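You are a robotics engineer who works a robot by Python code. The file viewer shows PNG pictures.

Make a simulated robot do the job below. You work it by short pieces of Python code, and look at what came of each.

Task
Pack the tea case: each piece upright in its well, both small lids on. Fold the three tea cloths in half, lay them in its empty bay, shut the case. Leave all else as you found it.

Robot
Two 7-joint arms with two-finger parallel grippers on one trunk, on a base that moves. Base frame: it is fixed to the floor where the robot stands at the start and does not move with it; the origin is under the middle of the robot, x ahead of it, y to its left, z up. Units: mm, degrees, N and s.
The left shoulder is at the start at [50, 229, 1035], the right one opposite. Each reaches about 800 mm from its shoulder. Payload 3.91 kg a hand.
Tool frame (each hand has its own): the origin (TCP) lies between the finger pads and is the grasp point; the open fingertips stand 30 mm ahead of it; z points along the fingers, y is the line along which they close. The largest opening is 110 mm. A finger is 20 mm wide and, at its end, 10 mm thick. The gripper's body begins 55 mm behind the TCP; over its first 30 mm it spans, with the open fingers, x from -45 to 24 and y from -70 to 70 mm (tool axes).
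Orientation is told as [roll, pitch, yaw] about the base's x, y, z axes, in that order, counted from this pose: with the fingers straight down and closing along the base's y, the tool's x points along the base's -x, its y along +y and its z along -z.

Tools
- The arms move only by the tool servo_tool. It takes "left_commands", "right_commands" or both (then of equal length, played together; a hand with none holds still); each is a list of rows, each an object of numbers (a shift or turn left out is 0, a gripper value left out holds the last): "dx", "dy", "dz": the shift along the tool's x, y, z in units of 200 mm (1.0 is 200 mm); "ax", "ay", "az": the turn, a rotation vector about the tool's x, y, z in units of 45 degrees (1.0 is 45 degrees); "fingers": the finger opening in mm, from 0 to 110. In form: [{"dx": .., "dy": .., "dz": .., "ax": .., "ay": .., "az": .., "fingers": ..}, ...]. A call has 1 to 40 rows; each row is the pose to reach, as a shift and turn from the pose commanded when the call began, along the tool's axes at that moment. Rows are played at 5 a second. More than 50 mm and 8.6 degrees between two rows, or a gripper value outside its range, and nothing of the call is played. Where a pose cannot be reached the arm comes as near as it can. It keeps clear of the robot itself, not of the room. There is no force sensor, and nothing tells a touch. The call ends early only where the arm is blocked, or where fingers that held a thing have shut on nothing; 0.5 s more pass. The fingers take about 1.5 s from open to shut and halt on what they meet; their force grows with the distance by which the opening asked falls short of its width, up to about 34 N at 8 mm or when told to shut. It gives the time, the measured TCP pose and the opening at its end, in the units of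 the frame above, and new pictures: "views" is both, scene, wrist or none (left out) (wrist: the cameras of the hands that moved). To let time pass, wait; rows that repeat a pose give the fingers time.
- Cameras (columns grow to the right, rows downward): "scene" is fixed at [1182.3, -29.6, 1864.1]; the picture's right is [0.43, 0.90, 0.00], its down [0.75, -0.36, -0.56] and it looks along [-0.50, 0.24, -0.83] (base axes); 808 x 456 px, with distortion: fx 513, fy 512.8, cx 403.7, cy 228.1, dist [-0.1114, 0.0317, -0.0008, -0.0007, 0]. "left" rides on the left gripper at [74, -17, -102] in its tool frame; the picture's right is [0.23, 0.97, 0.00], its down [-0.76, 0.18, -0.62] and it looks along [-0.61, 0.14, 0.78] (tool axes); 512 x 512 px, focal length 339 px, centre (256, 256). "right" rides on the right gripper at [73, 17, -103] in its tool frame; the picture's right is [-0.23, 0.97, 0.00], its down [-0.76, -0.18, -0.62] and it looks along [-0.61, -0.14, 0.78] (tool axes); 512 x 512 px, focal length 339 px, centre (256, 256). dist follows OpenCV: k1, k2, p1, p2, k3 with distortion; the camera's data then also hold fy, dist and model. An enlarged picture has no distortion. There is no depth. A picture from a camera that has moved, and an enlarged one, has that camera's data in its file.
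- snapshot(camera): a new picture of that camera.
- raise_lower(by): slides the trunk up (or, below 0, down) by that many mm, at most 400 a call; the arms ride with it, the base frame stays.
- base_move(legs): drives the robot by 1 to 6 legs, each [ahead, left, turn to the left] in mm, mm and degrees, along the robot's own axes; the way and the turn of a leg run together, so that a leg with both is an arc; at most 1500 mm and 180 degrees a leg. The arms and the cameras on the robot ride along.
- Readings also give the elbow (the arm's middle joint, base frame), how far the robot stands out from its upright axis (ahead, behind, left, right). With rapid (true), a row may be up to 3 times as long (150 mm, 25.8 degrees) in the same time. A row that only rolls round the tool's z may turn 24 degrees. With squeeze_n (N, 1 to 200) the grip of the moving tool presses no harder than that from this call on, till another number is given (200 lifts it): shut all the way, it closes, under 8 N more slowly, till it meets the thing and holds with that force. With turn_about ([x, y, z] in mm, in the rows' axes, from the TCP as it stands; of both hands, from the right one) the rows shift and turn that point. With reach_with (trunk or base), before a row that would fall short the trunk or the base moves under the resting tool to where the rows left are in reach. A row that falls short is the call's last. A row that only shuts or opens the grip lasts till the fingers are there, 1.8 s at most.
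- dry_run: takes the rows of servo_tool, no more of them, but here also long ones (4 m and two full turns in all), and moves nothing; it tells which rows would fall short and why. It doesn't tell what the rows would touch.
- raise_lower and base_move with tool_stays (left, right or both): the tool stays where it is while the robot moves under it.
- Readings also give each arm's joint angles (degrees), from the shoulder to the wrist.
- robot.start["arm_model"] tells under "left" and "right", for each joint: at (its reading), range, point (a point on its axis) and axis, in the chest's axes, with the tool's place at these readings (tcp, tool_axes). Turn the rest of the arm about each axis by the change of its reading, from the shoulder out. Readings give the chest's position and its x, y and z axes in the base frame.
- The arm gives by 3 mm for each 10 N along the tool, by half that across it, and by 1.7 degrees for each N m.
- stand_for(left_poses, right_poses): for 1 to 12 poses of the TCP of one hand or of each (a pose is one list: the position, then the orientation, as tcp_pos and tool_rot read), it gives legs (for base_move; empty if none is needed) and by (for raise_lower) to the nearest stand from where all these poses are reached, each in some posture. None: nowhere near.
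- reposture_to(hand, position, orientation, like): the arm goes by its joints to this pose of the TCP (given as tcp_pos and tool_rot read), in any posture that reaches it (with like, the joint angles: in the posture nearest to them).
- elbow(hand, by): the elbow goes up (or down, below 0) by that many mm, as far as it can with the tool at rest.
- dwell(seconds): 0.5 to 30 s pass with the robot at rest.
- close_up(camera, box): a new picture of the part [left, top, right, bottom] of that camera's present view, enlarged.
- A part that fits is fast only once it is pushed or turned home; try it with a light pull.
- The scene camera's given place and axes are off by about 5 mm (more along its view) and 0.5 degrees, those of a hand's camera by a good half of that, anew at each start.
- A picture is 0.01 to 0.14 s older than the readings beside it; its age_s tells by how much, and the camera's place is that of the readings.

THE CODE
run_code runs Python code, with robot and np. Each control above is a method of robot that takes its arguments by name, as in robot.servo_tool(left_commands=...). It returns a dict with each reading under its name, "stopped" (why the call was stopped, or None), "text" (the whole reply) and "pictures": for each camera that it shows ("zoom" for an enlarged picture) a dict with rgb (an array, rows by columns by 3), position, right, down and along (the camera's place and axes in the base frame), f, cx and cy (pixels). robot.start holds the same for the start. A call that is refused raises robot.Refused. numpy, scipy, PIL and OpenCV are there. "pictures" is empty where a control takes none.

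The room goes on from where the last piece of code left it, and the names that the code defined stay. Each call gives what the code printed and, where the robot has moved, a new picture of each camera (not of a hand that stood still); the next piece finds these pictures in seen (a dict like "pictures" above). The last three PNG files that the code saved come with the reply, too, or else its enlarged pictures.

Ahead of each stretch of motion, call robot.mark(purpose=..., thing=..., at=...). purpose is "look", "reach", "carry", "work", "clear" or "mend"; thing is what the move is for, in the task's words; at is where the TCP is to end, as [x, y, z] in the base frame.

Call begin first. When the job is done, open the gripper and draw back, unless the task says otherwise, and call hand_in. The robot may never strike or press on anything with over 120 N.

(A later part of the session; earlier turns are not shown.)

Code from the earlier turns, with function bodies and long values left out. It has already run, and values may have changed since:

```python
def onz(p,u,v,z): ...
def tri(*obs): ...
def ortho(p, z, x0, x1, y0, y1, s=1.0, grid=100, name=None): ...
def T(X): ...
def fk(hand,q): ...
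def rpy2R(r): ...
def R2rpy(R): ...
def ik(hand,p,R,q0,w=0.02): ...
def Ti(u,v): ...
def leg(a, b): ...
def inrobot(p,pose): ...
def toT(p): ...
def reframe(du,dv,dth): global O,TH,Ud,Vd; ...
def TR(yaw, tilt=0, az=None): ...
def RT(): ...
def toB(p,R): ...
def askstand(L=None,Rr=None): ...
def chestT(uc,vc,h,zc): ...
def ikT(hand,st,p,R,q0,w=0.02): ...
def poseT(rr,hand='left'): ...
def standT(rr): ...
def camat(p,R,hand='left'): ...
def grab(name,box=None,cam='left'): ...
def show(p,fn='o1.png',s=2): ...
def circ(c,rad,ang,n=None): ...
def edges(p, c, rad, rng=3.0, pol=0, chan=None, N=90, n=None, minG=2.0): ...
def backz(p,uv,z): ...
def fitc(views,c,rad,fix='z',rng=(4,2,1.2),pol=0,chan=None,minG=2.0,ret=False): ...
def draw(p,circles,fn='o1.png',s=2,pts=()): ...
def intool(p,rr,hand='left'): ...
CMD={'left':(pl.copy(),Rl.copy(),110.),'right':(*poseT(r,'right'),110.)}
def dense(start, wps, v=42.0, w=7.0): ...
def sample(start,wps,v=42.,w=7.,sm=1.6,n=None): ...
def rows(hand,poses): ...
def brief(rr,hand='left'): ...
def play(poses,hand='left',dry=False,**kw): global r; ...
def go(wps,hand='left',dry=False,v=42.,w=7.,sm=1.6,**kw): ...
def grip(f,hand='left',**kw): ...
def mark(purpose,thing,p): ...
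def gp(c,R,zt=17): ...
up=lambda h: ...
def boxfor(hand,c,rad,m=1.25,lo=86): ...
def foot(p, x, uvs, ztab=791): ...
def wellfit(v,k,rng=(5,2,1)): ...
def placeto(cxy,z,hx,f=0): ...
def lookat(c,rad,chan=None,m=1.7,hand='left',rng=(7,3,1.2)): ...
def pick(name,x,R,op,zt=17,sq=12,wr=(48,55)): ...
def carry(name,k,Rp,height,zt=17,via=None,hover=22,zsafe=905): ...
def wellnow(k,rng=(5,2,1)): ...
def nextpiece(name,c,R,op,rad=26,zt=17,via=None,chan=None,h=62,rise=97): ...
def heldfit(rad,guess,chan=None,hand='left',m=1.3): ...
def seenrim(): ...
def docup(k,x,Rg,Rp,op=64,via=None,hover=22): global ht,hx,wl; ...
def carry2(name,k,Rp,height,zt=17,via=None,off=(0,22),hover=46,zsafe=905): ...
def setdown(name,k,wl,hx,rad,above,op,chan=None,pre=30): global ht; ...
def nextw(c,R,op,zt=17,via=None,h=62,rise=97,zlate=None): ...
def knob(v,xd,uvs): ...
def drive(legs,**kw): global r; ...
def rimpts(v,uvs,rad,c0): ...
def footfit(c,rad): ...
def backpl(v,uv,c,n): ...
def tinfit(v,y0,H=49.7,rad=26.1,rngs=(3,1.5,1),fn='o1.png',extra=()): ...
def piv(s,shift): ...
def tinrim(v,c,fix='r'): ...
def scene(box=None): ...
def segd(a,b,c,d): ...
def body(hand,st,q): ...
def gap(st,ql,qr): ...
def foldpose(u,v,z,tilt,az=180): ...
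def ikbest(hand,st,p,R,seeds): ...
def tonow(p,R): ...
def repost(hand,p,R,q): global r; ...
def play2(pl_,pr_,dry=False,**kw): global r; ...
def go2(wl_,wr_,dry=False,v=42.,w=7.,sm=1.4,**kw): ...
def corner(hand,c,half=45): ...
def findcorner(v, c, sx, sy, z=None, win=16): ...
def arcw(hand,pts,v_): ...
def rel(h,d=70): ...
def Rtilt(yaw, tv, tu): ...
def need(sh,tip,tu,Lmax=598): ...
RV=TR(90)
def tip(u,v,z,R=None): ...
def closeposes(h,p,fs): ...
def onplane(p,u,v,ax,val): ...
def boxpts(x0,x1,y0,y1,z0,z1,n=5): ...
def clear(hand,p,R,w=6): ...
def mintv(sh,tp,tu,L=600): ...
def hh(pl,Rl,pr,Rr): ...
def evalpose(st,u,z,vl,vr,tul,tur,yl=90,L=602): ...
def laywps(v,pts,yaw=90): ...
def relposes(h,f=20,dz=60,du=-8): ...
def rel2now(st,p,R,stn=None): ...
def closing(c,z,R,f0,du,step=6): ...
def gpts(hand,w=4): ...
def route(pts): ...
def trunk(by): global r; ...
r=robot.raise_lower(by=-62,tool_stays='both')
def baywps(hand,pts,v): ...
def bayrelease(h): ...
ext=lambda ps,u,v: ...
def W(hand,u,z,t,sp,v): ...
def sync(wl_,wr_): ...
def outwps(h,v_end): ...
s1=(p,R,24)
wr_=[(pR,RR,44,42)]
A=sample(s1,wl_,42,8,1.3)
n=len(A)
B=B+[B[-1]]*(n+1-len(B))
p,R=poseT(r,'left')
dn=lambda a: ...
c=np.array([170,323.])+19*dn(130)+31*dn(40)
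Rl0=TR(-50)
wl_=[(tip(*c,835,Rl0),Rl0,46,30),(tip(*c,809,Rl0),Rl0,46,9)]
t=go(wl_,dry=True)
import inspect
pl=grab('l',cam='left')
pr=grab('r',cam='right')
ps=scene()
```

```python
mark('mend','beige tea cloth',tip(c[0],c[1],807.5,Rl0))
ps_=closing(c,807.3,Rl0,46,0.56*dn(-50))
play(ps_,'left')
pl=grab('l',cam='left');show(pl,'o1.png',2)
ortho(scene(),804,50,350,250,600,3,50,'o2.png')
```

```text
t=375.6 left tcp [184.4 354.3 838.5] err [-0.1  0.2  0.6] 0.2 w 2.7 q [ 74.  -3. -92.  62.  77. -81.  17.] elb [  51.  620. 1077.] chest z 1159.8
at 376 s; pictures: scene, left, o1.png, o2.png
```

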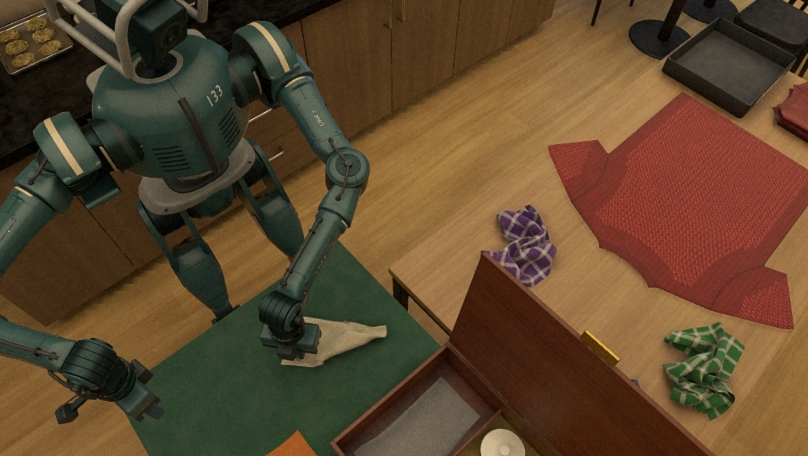

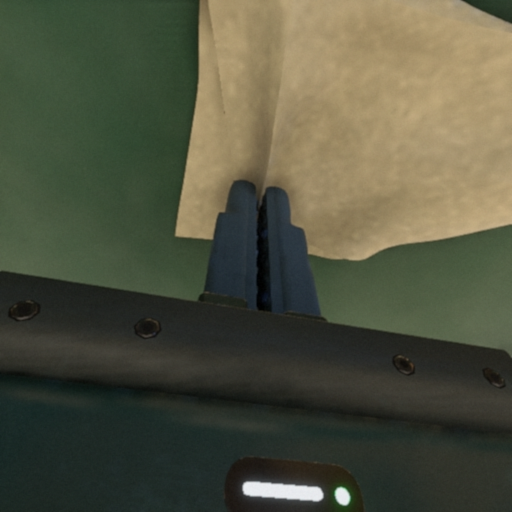

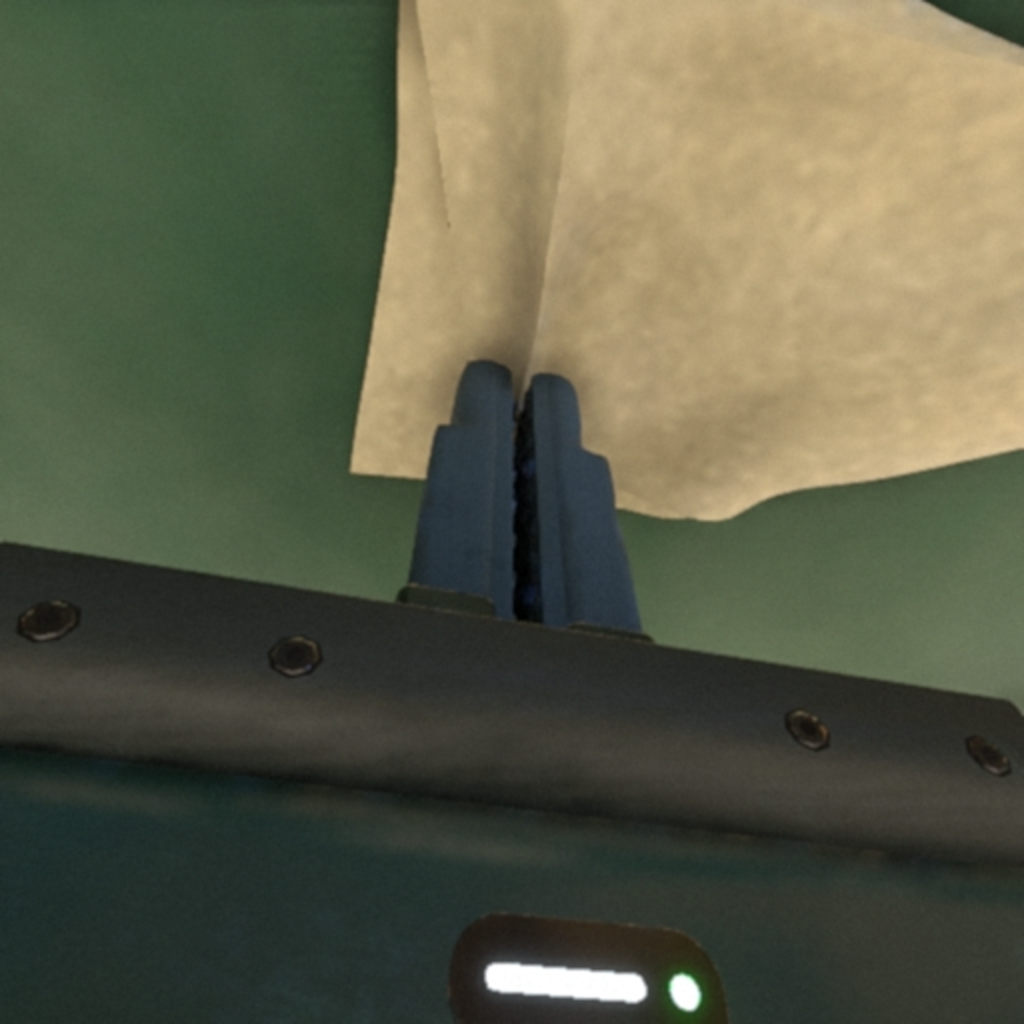

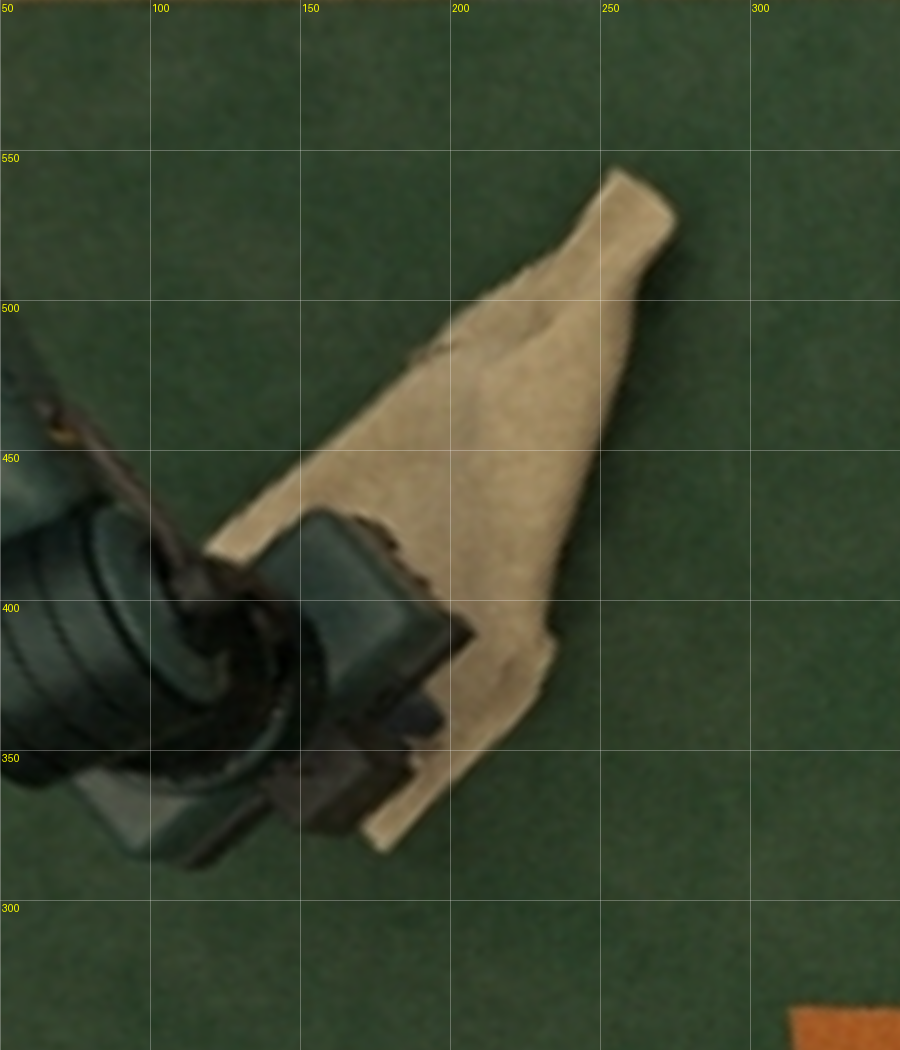

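```python
wl=[(tip(178,360,835,TR(-42)),TR(-42),0,20),(tip(150,392,872,TR(-10)),TR(-10),0,25),(tip(112,438,884,TR(35)),TR(35),0,25),(tip(62,492,866,TR(90)),TR(90),0,25)]
Rr0=TR(130)
wr=[(tip(160,200,925,TR(115)),TR(115),44,20),(tip(190,330,872,Rr0),Rr0,46,20)]
go2(wl,wr,dry=True)
st=standT(r)
q=np.array(r['left_joint angles'])
for w_ in wl:
    q,e1,e2,el=ikT('left',st,w_[0],w_[1],q);print(q.round(),e1,e2,el.round())
q=np.array(r['right_joint angles'])
for w_ in wr+[(tip(185,350,805,Rr0),Rr0)]:
    q,e1,e2,el=ikT('right',st,w_[0],w_[1],q);print(q.round(),e1,e2,el.round())
```

```text
22 every row is in reach
[ 77.  -0. -91.  67.  78. -85.  27.] 0.0 0.0 [  55.  632. 1088.]
[ 78.   8. -87.  83.  78. -90.  66.] 0.0 0.0 [  58.  678. 1096.]
[ 75.  18. -83.  99.  76. -95. 116.] 0.0 0.0 [  47.  731. 1085.]
[  59.   27.  -71.  116.   66. -105.  172.] 0.0 0.0 [   3.  779. 1017.]
[ 80.  49. -80. 102.  84. -94. -64.] 0.0 0.0 [ -42.  -22. 1127.]
[ 78.  26. -85.  88.  79. -89. -70.] 0.0 0.0 [  24.   79. 1100.]
[ 72.  22. -88.  83.  74. -83. -69.] 0.0 0.0 [  24.  100. 1068.]
at 376 s; pictures: scene
```

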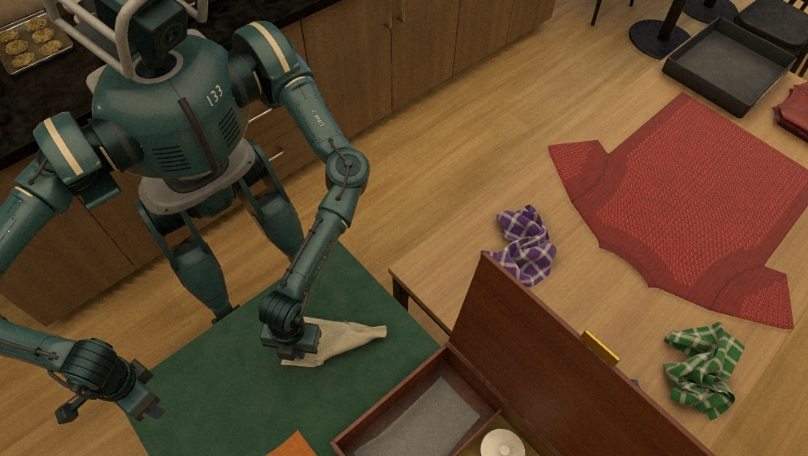

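```python
wl=[(tip(178,360,835,TR(-42)),TR(-42),0,20),(tip(150,392,872,TR(-12)),TR(-12),0,25),(tip(112,438,884,TR(30)),TR(30),0,25),(tip(66,490,864,TR(76)),TR(76),0,25)]
mark('mend','beige tea cloth',wl[-1][0])
go2(wl,wr)
pl=grab('l',cam='left');pr=grab('r',cam='right');ps=scene()
show(pr,'o1.png',2)
ortho(ps,804,-20,400,230,620,2.5,50,'o2.png')
ortho(pr,804,80,300,250,470,4,25,'o3.png')
```

```text
t=380.4 left tcp [ 66.8 490.3 892.2] err [ 0.8  0.3 -1.8] 0.2 w 2.7 q [ 68.  28. -82. 114.  72. -96. 161.] elb [  20.  786. 1059.] chest z 1159.3 
t=380.4 right tcp [190.5 328.6 903.3] err [ 0.5 -1.4  1.3] 0.4 w 44.7 q [ 77.  26. -84.  88.  78. -90. -70.] elb [  24.   78. 1097.] chest z 1159.3
at 380 s; pictures: scene, right, left, o1.png, o2.png, o3.png
```

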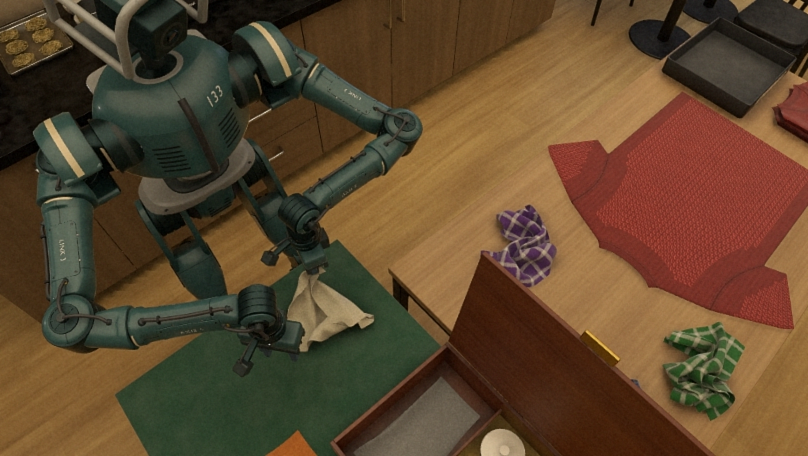

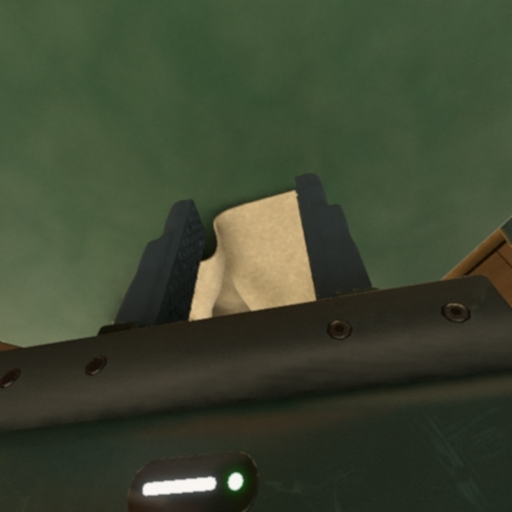

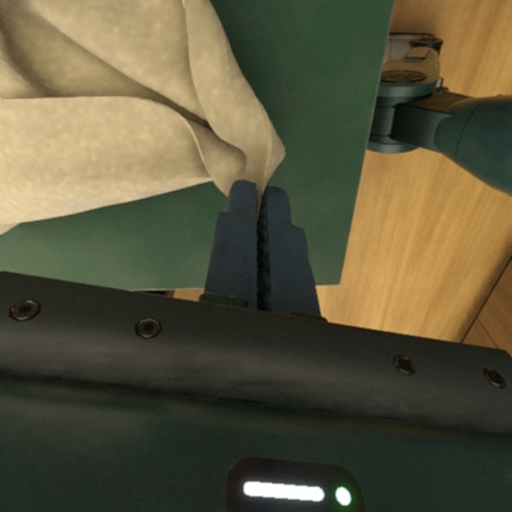

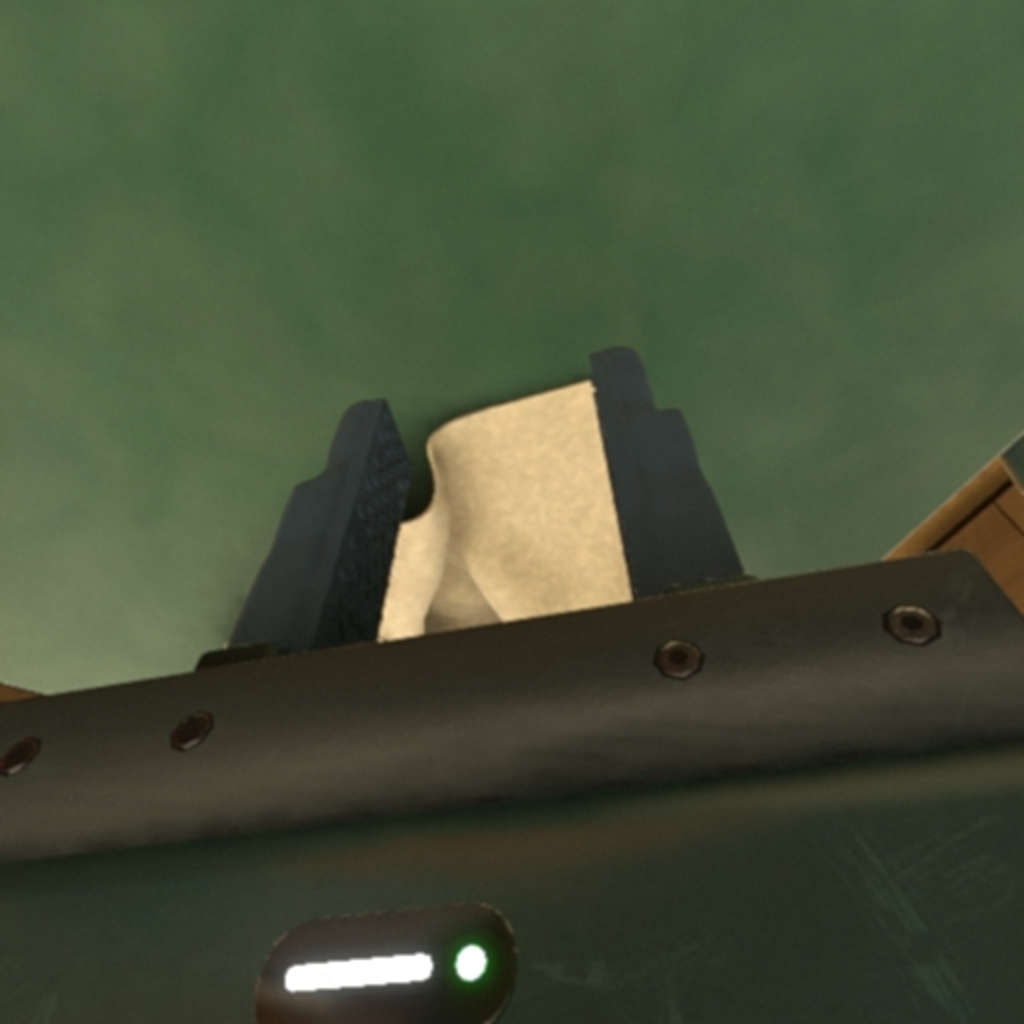

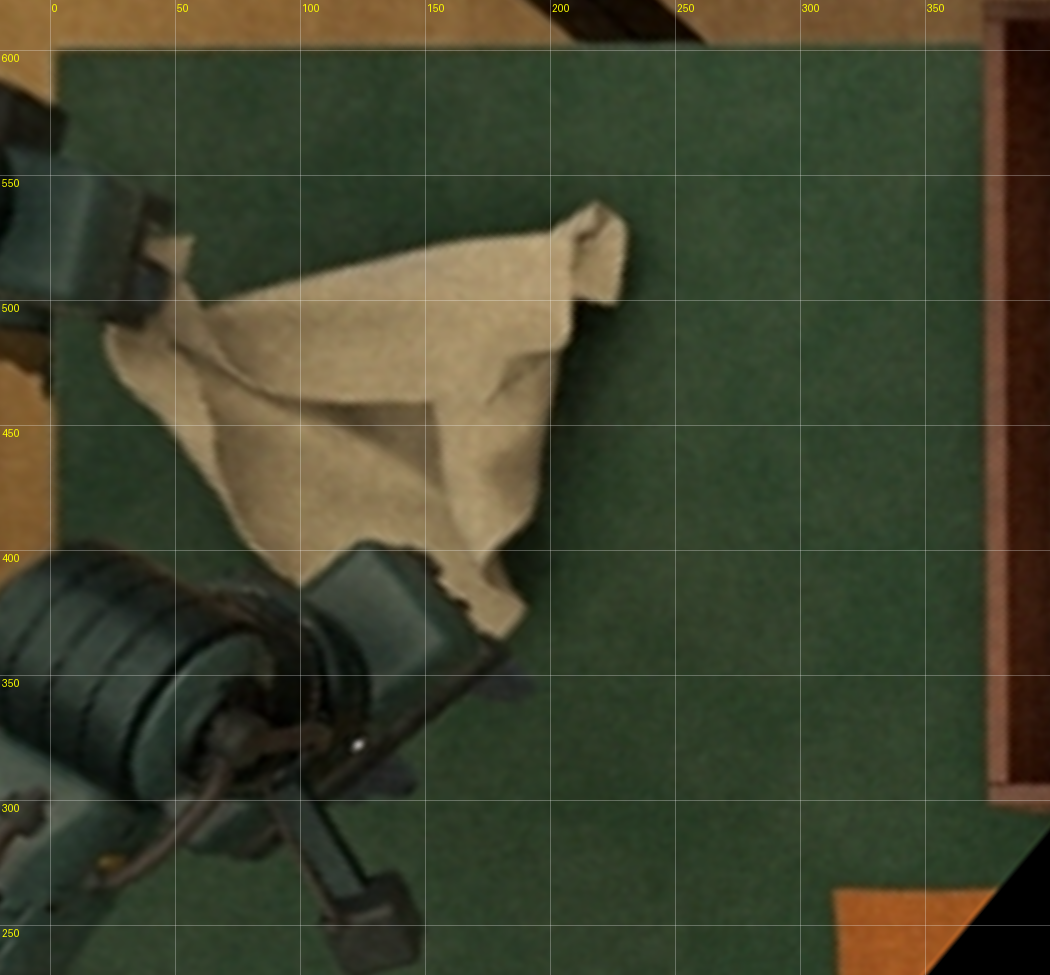

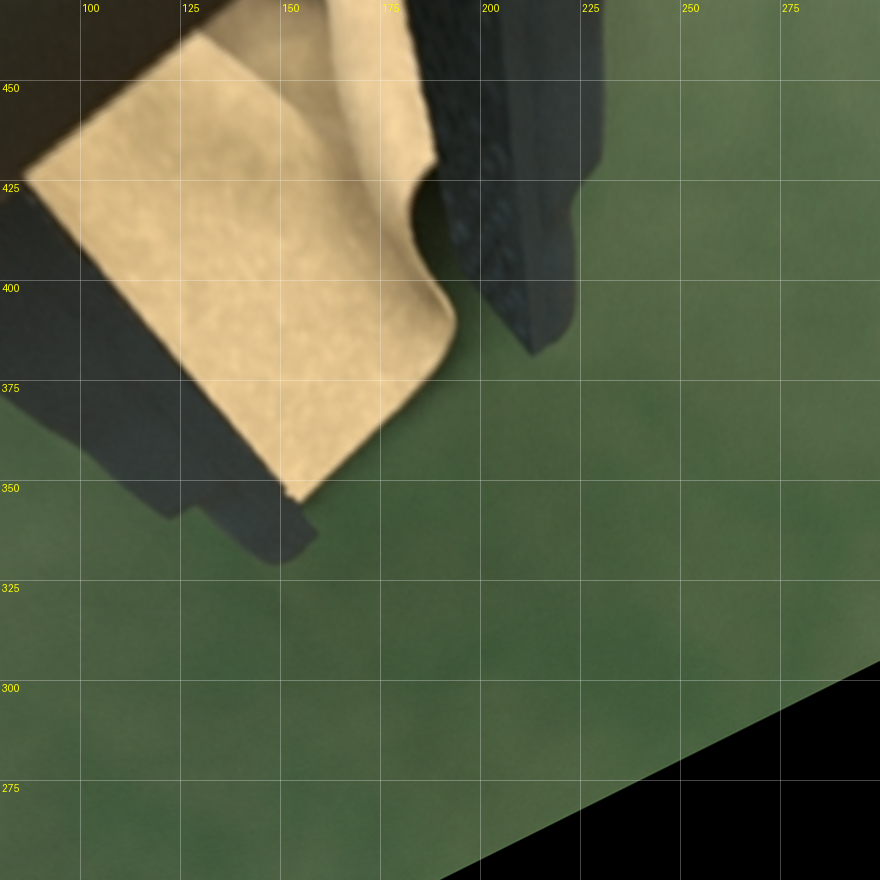

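```python
z=grab('z',[180,150,340,310],'right');show(z,'o1.png',1.6)
s_=scene([270,270,390,370]);show(s_,'o2.png',1.3)
ortho(pl,804,0,260,330,600,3,50,'o3.png')
print(z['rgb'].shape,s_['rgb'].shape)
print(onz(pr,297,191,804.5),onz(pr,215,219,804.5),onz(pr,215,219,815))
```

```text
(512, 512, 3) (455, 808, 3)
[153.1 344.1 804.5] [193.3 388.5 804.5] [194.9 381.8 815. ]
at 380 s; pictures: o1.png, o2.png, o3.png
```

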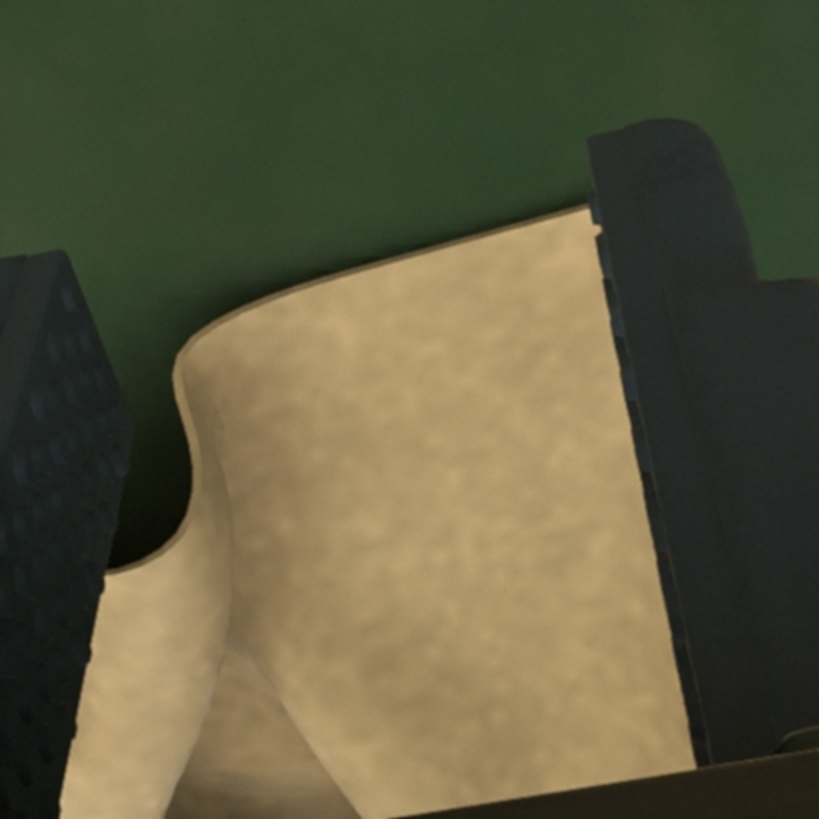

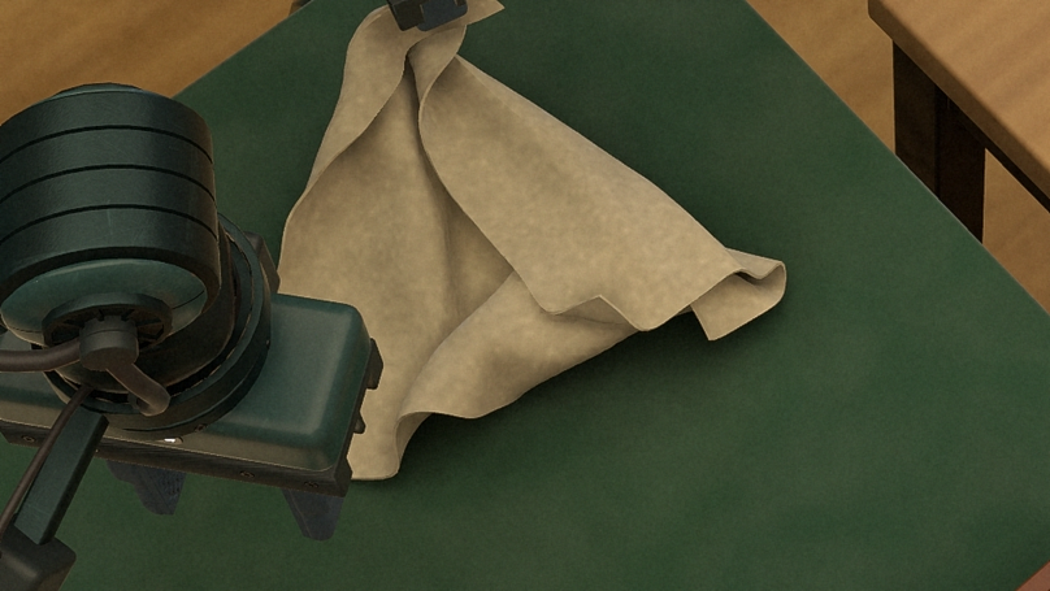

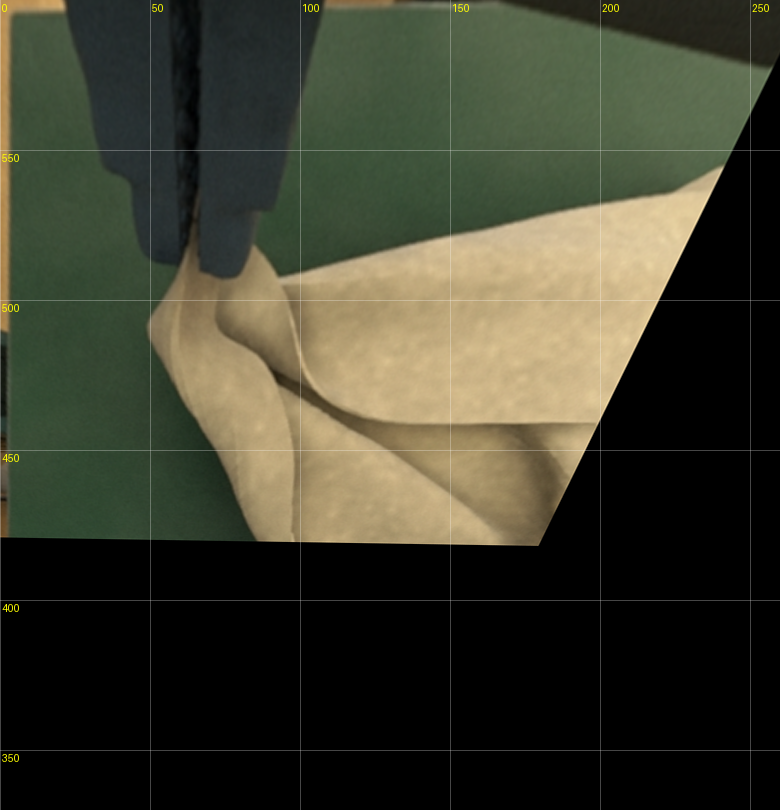

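```python
Rr0=TR(134)
cR=np.array([154.,371.])
mark('mend','beige tea cloth',tip(*cR,803,Rr0))
wr=[(tip(163,361,850,Rr0),Rr0,46,25),(tip(*cR,826,Rr0),Rr0,46,18)]
go(wr,'right',dry=True)
go(wr,'right')
pr=grab('r',cam='right');show(pr,'o1.png',2)
ortho(pr,804.5,90,230,300,440,6,10,'o2.png')
```

```text
5 every row is in reach
t=381.7 right tcp [156.  370.4 857.4] err [ 2.  -0.6  1.4] 0.5 w 44.7 q [ 73.  22. -88.  91.  74. -86. -65.] elb [  26.  100. 1074.] chest z 1159.2
at 382 s; pictures: scene, right, o1.png, o2.png
```

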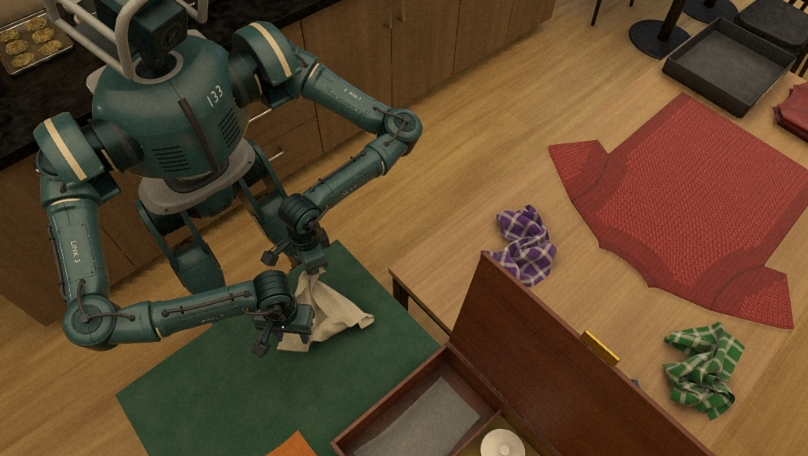

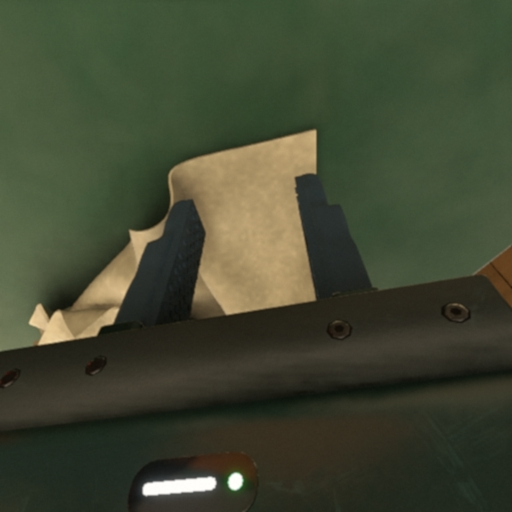

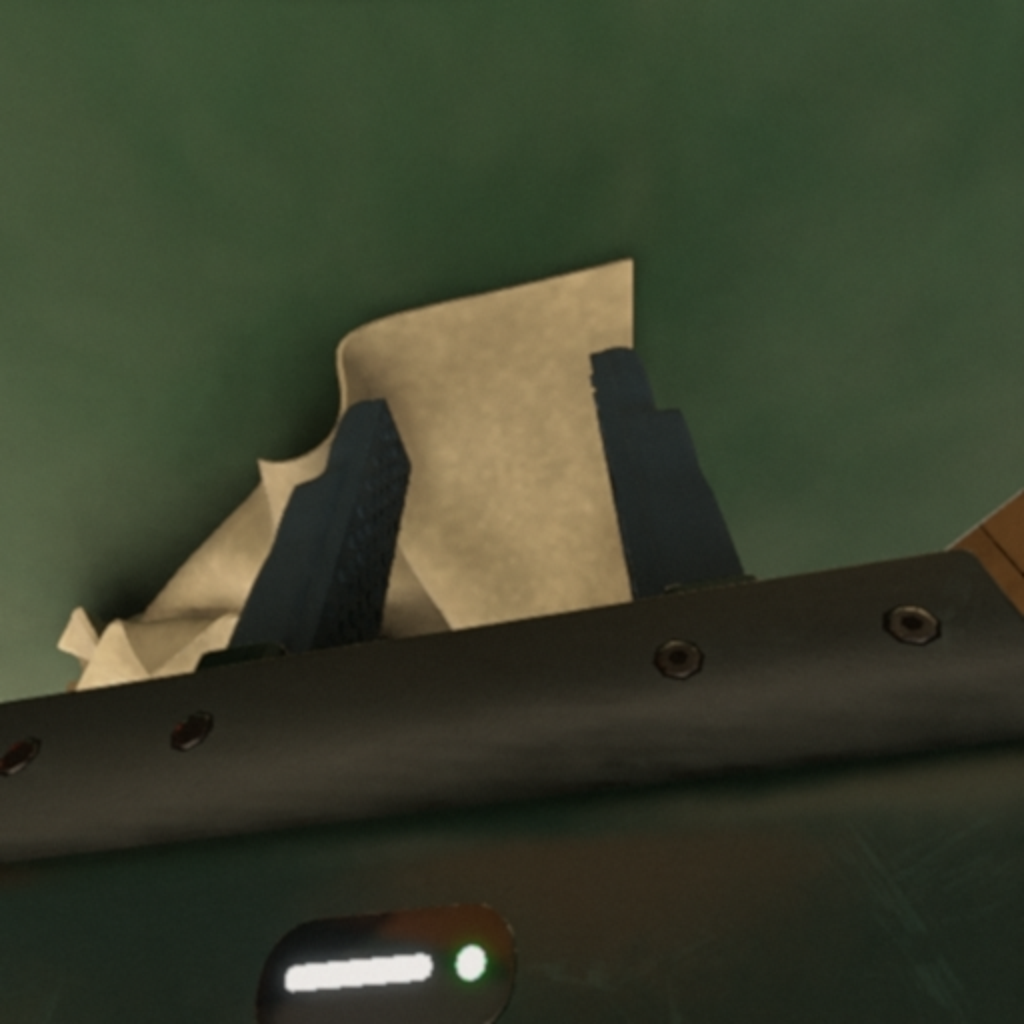

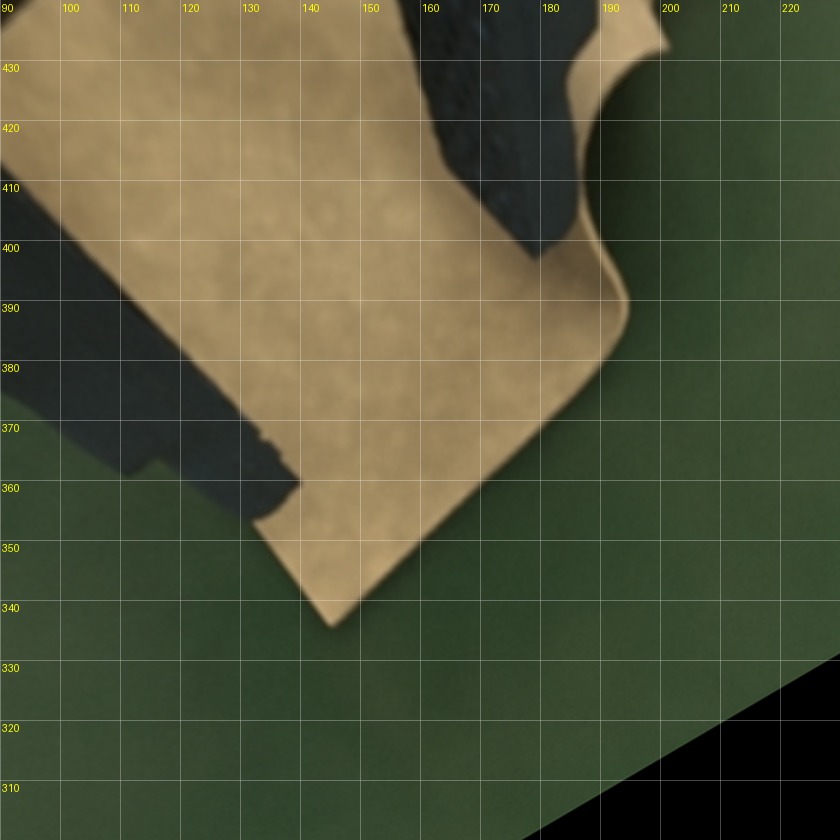

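```python
Rr0=TR(133)
cR=np.array([152.5,369.])
ps_=[(tip(153.3,370,813,Rr0),Rr0,46),(tip(152.8,369.3,805,Rr0),Rr0,46),(tip(*cR,802.3,Rr0),Rr0,46)]
play(ps_,'right')
pr=grab('r',cam='right');show(pr,'o1.png',2)
```

```text
t=382.5 right tcp [154.7 368.3 834.8] err [ 2.2 -0.7  2.5] 0.2 w 44.7 q [ 71.  22. -89.  90.  72. -84. -65.] elb [  23.  101. 1063.] chest z 1159.3
at 383 s; pictures: scene, right, o1.png
```

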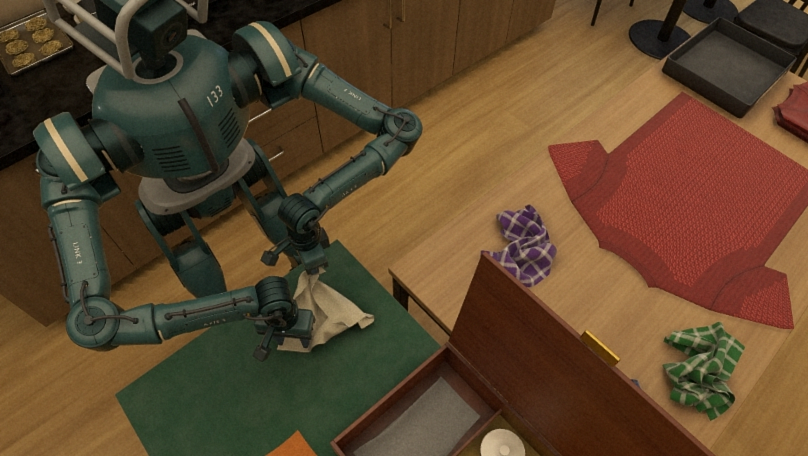

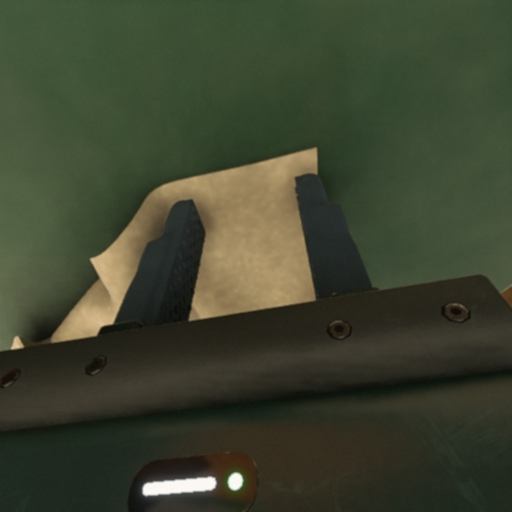

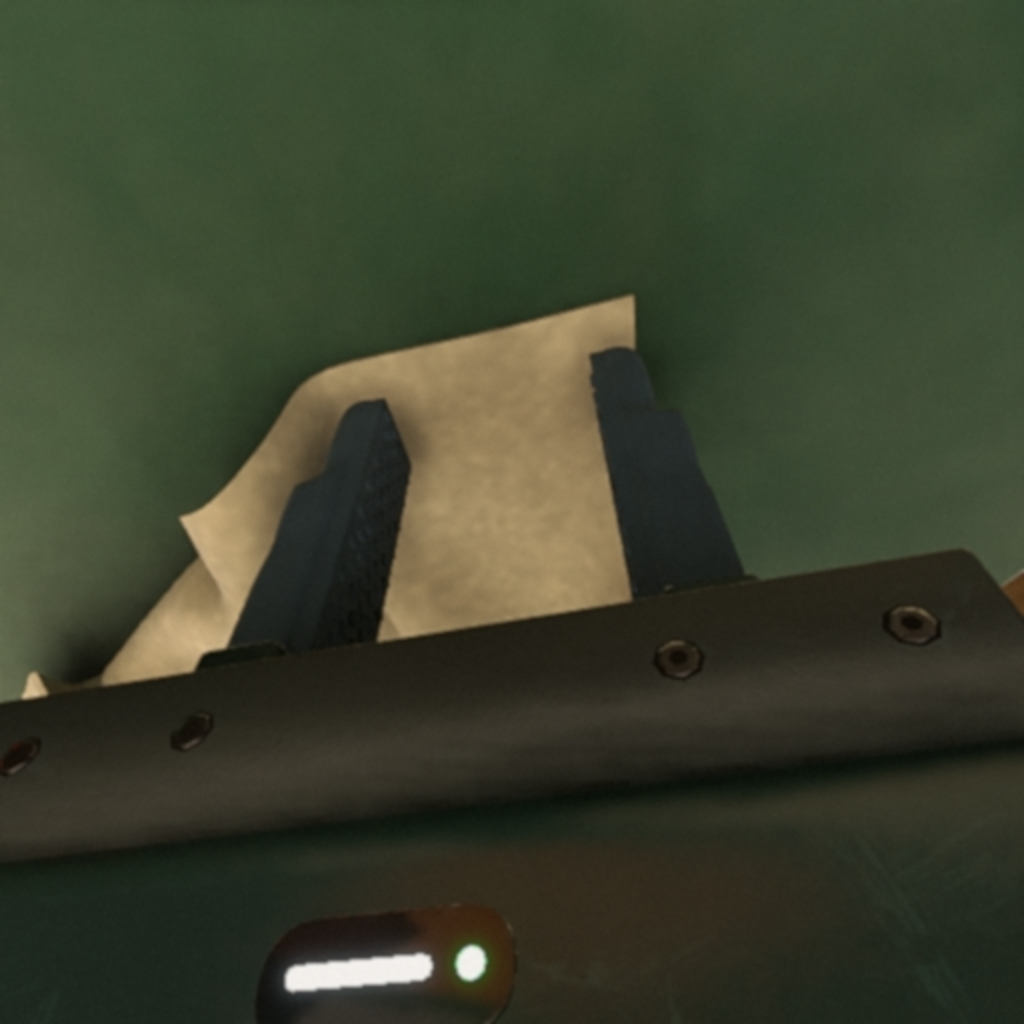

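```python
play(closing(cR,801.4,Rr0,46,0.56*dn(-47)),'right')
pr=grab('r',cam='right');show(pr,'o1.png',2)
s_=scene([250,250,400,380]);show(s_,'o2.png',1.3)
```

```text
t=390.5 right tcp [155.9 364.8 834.5] err [ 0.3 -1.   2.5] 0.6 w 2.7 q [ 71.  23. -89.  90.  72. -83. -66.] elb [  21.   97. 1063.] chest z 1159.2
at 391 s; pictures: scene, right, o1.png, o2.png
```

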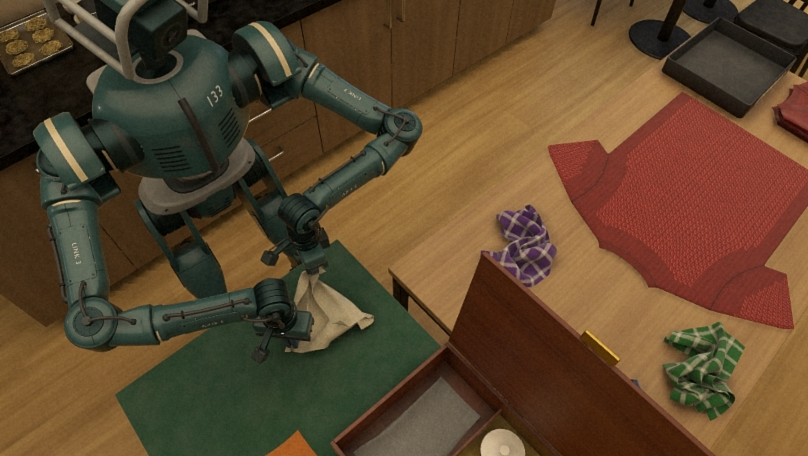

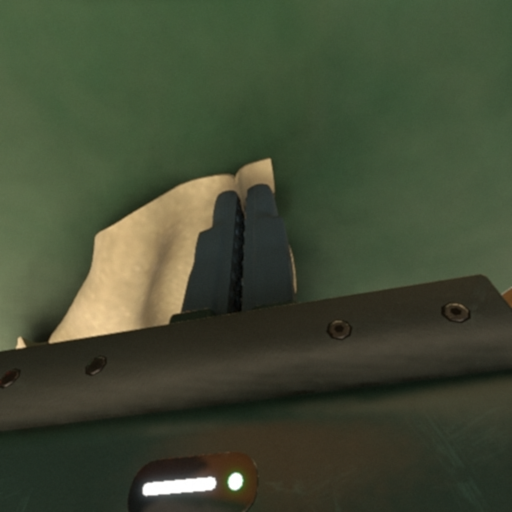

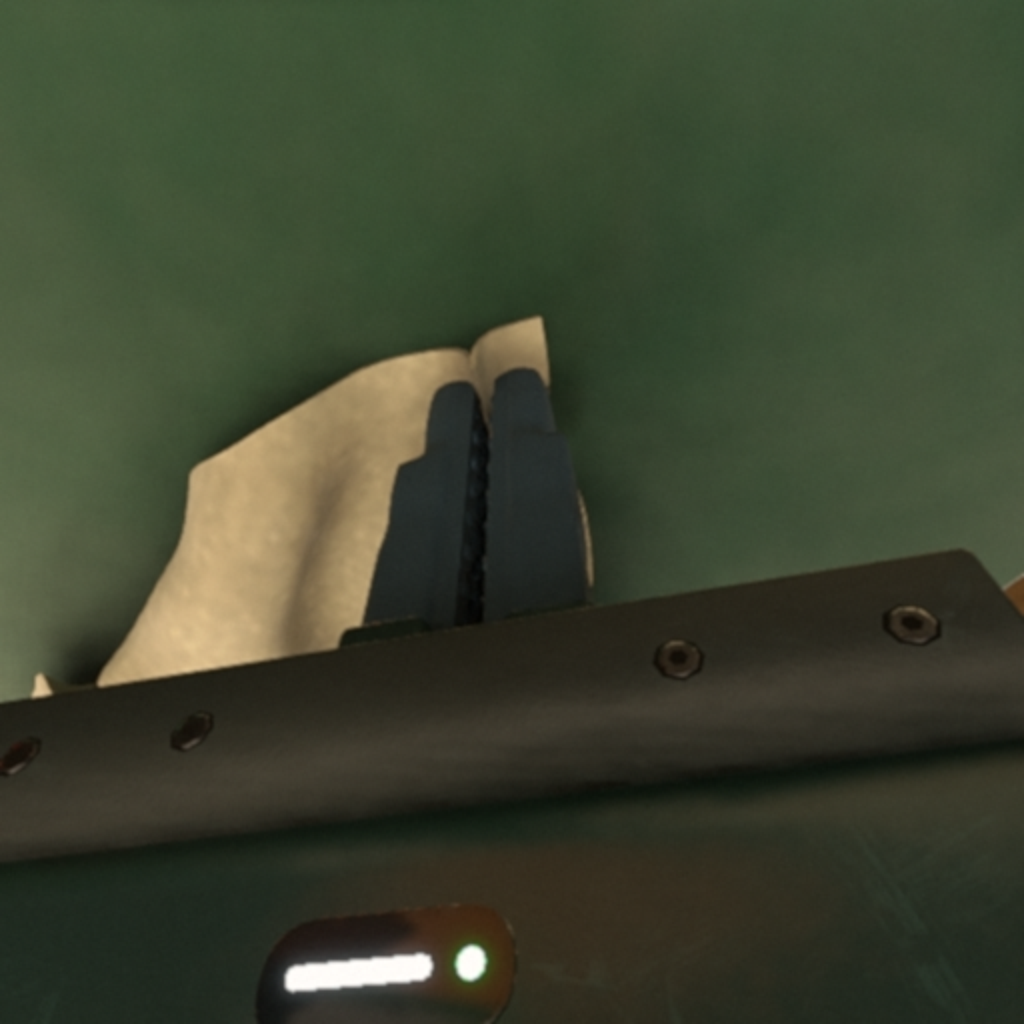

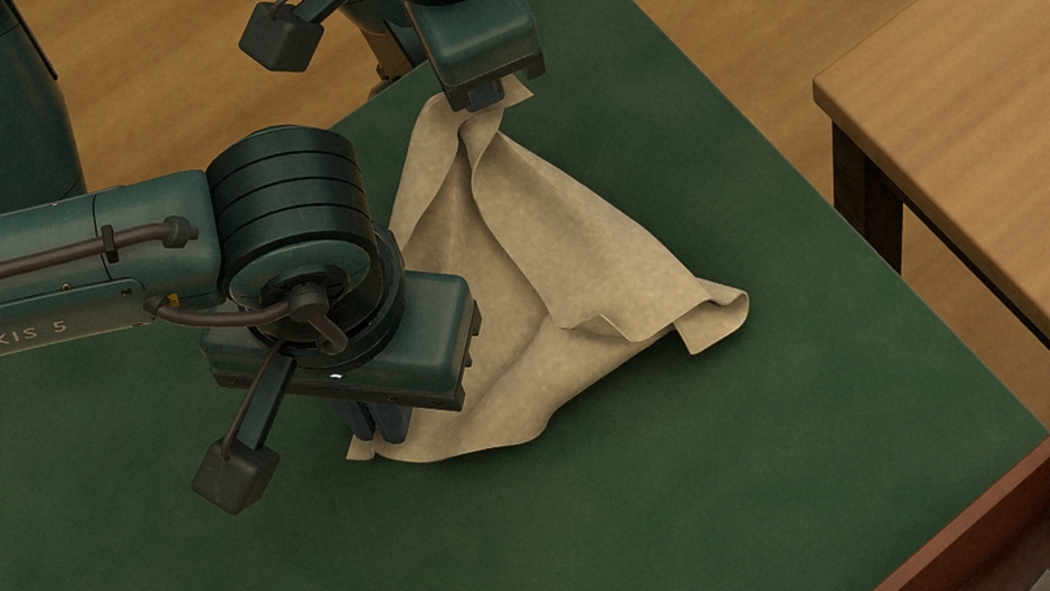

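```python
wl=[(tip(88,503,895,TR(80)),TR(80),0,20),(tip(170,528,1000,TR(87)),TR(87),0,32),(tip(280,534,1048,RV),RV,0,32)]
wr=[(tip(152,358,868,TR(122)),TR(122),0,20),(tip(190,350,994,TR(102)),TR(102),0,32),(tip(283,348,1045,RV),RV,0,32)]
L,Rr=sync(wl,wr)
t=go2(L,Rr,dry=True)
if 'every row is in reach' in t:
    mark('mend','beige tea cloth',wl[-1][0])
    go2(L,Rr)
    s_=scene([230,210,450,400]);show(s_,'o2.png',1.5)
    show(grab('l',cam='left'),'o1.png',1.5)
```

```text
13 every row is in reach
t=393.6 left tcp [ 280.   531.4 1077.8] err [ 0.  -2.6 -0.2] 0.6 w 2.7 q [  96.   16.  -79.   59.   89. -104.  134.] elb [  56.  721. 1195.] chest z 1158.5 
t=393.6 right tcp [ 282.6  347.7 1078.1] err [-0.4 -0.3  3.1] 0.8 w 2.7 q [  96.    9.  -77.   52.   86. -104.  -48.] elb [  52.  166. 1194.] chest z 1158.5
at 395 s; pictures: scene, right, left, o2.png, o1.png
```

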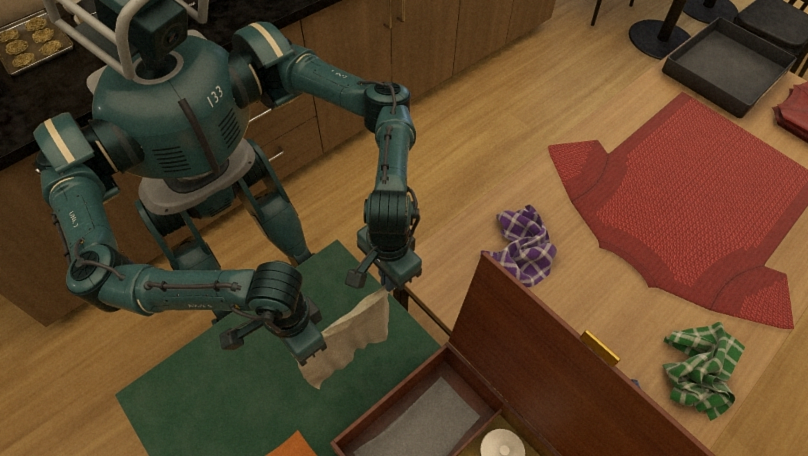

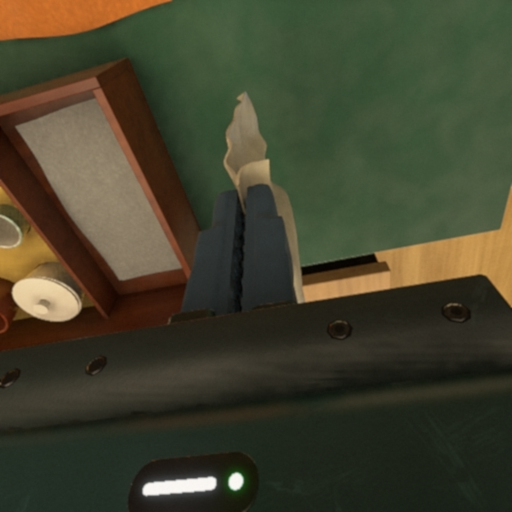

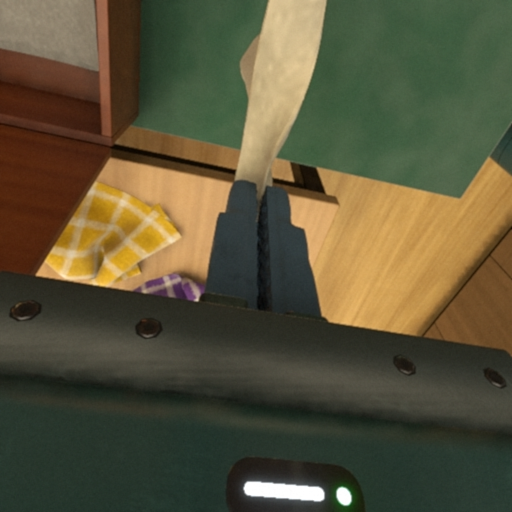

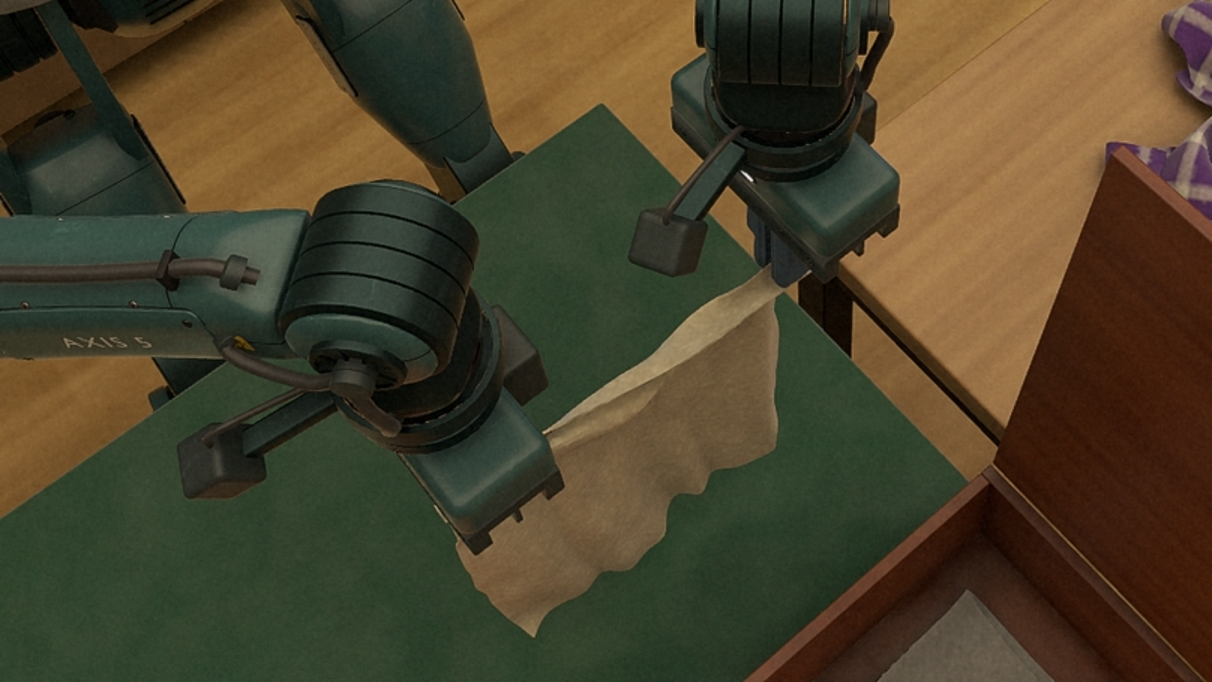

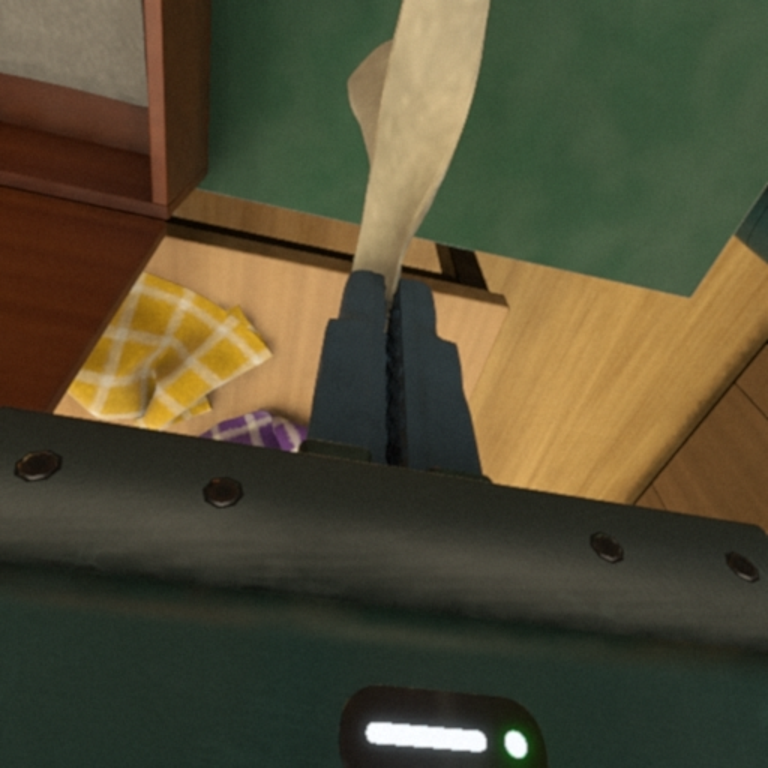

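```python
for (u,v) in [(535,636),(600,573),(665,535),(705,490),(776,450),(457,545),(776,300)]:
    print((u,v),onplane(s_,u/1.5,v/1.5,0,283))
pr=grab('r',cam='right')
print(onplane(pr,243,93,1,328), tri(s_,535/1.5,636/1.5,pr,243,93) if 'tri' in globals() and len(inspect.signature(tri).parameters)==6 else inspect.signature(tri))
```

```text
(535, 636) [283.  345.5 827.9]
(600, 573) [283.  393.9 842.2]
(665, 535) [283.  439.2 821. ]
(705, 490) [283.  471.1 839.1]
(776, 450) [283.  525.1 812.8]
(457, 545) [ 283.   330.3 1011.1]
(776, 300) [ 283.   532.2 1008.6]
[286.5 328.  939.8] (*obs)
at 396 s; pictures: none, as the robot has not moved
```

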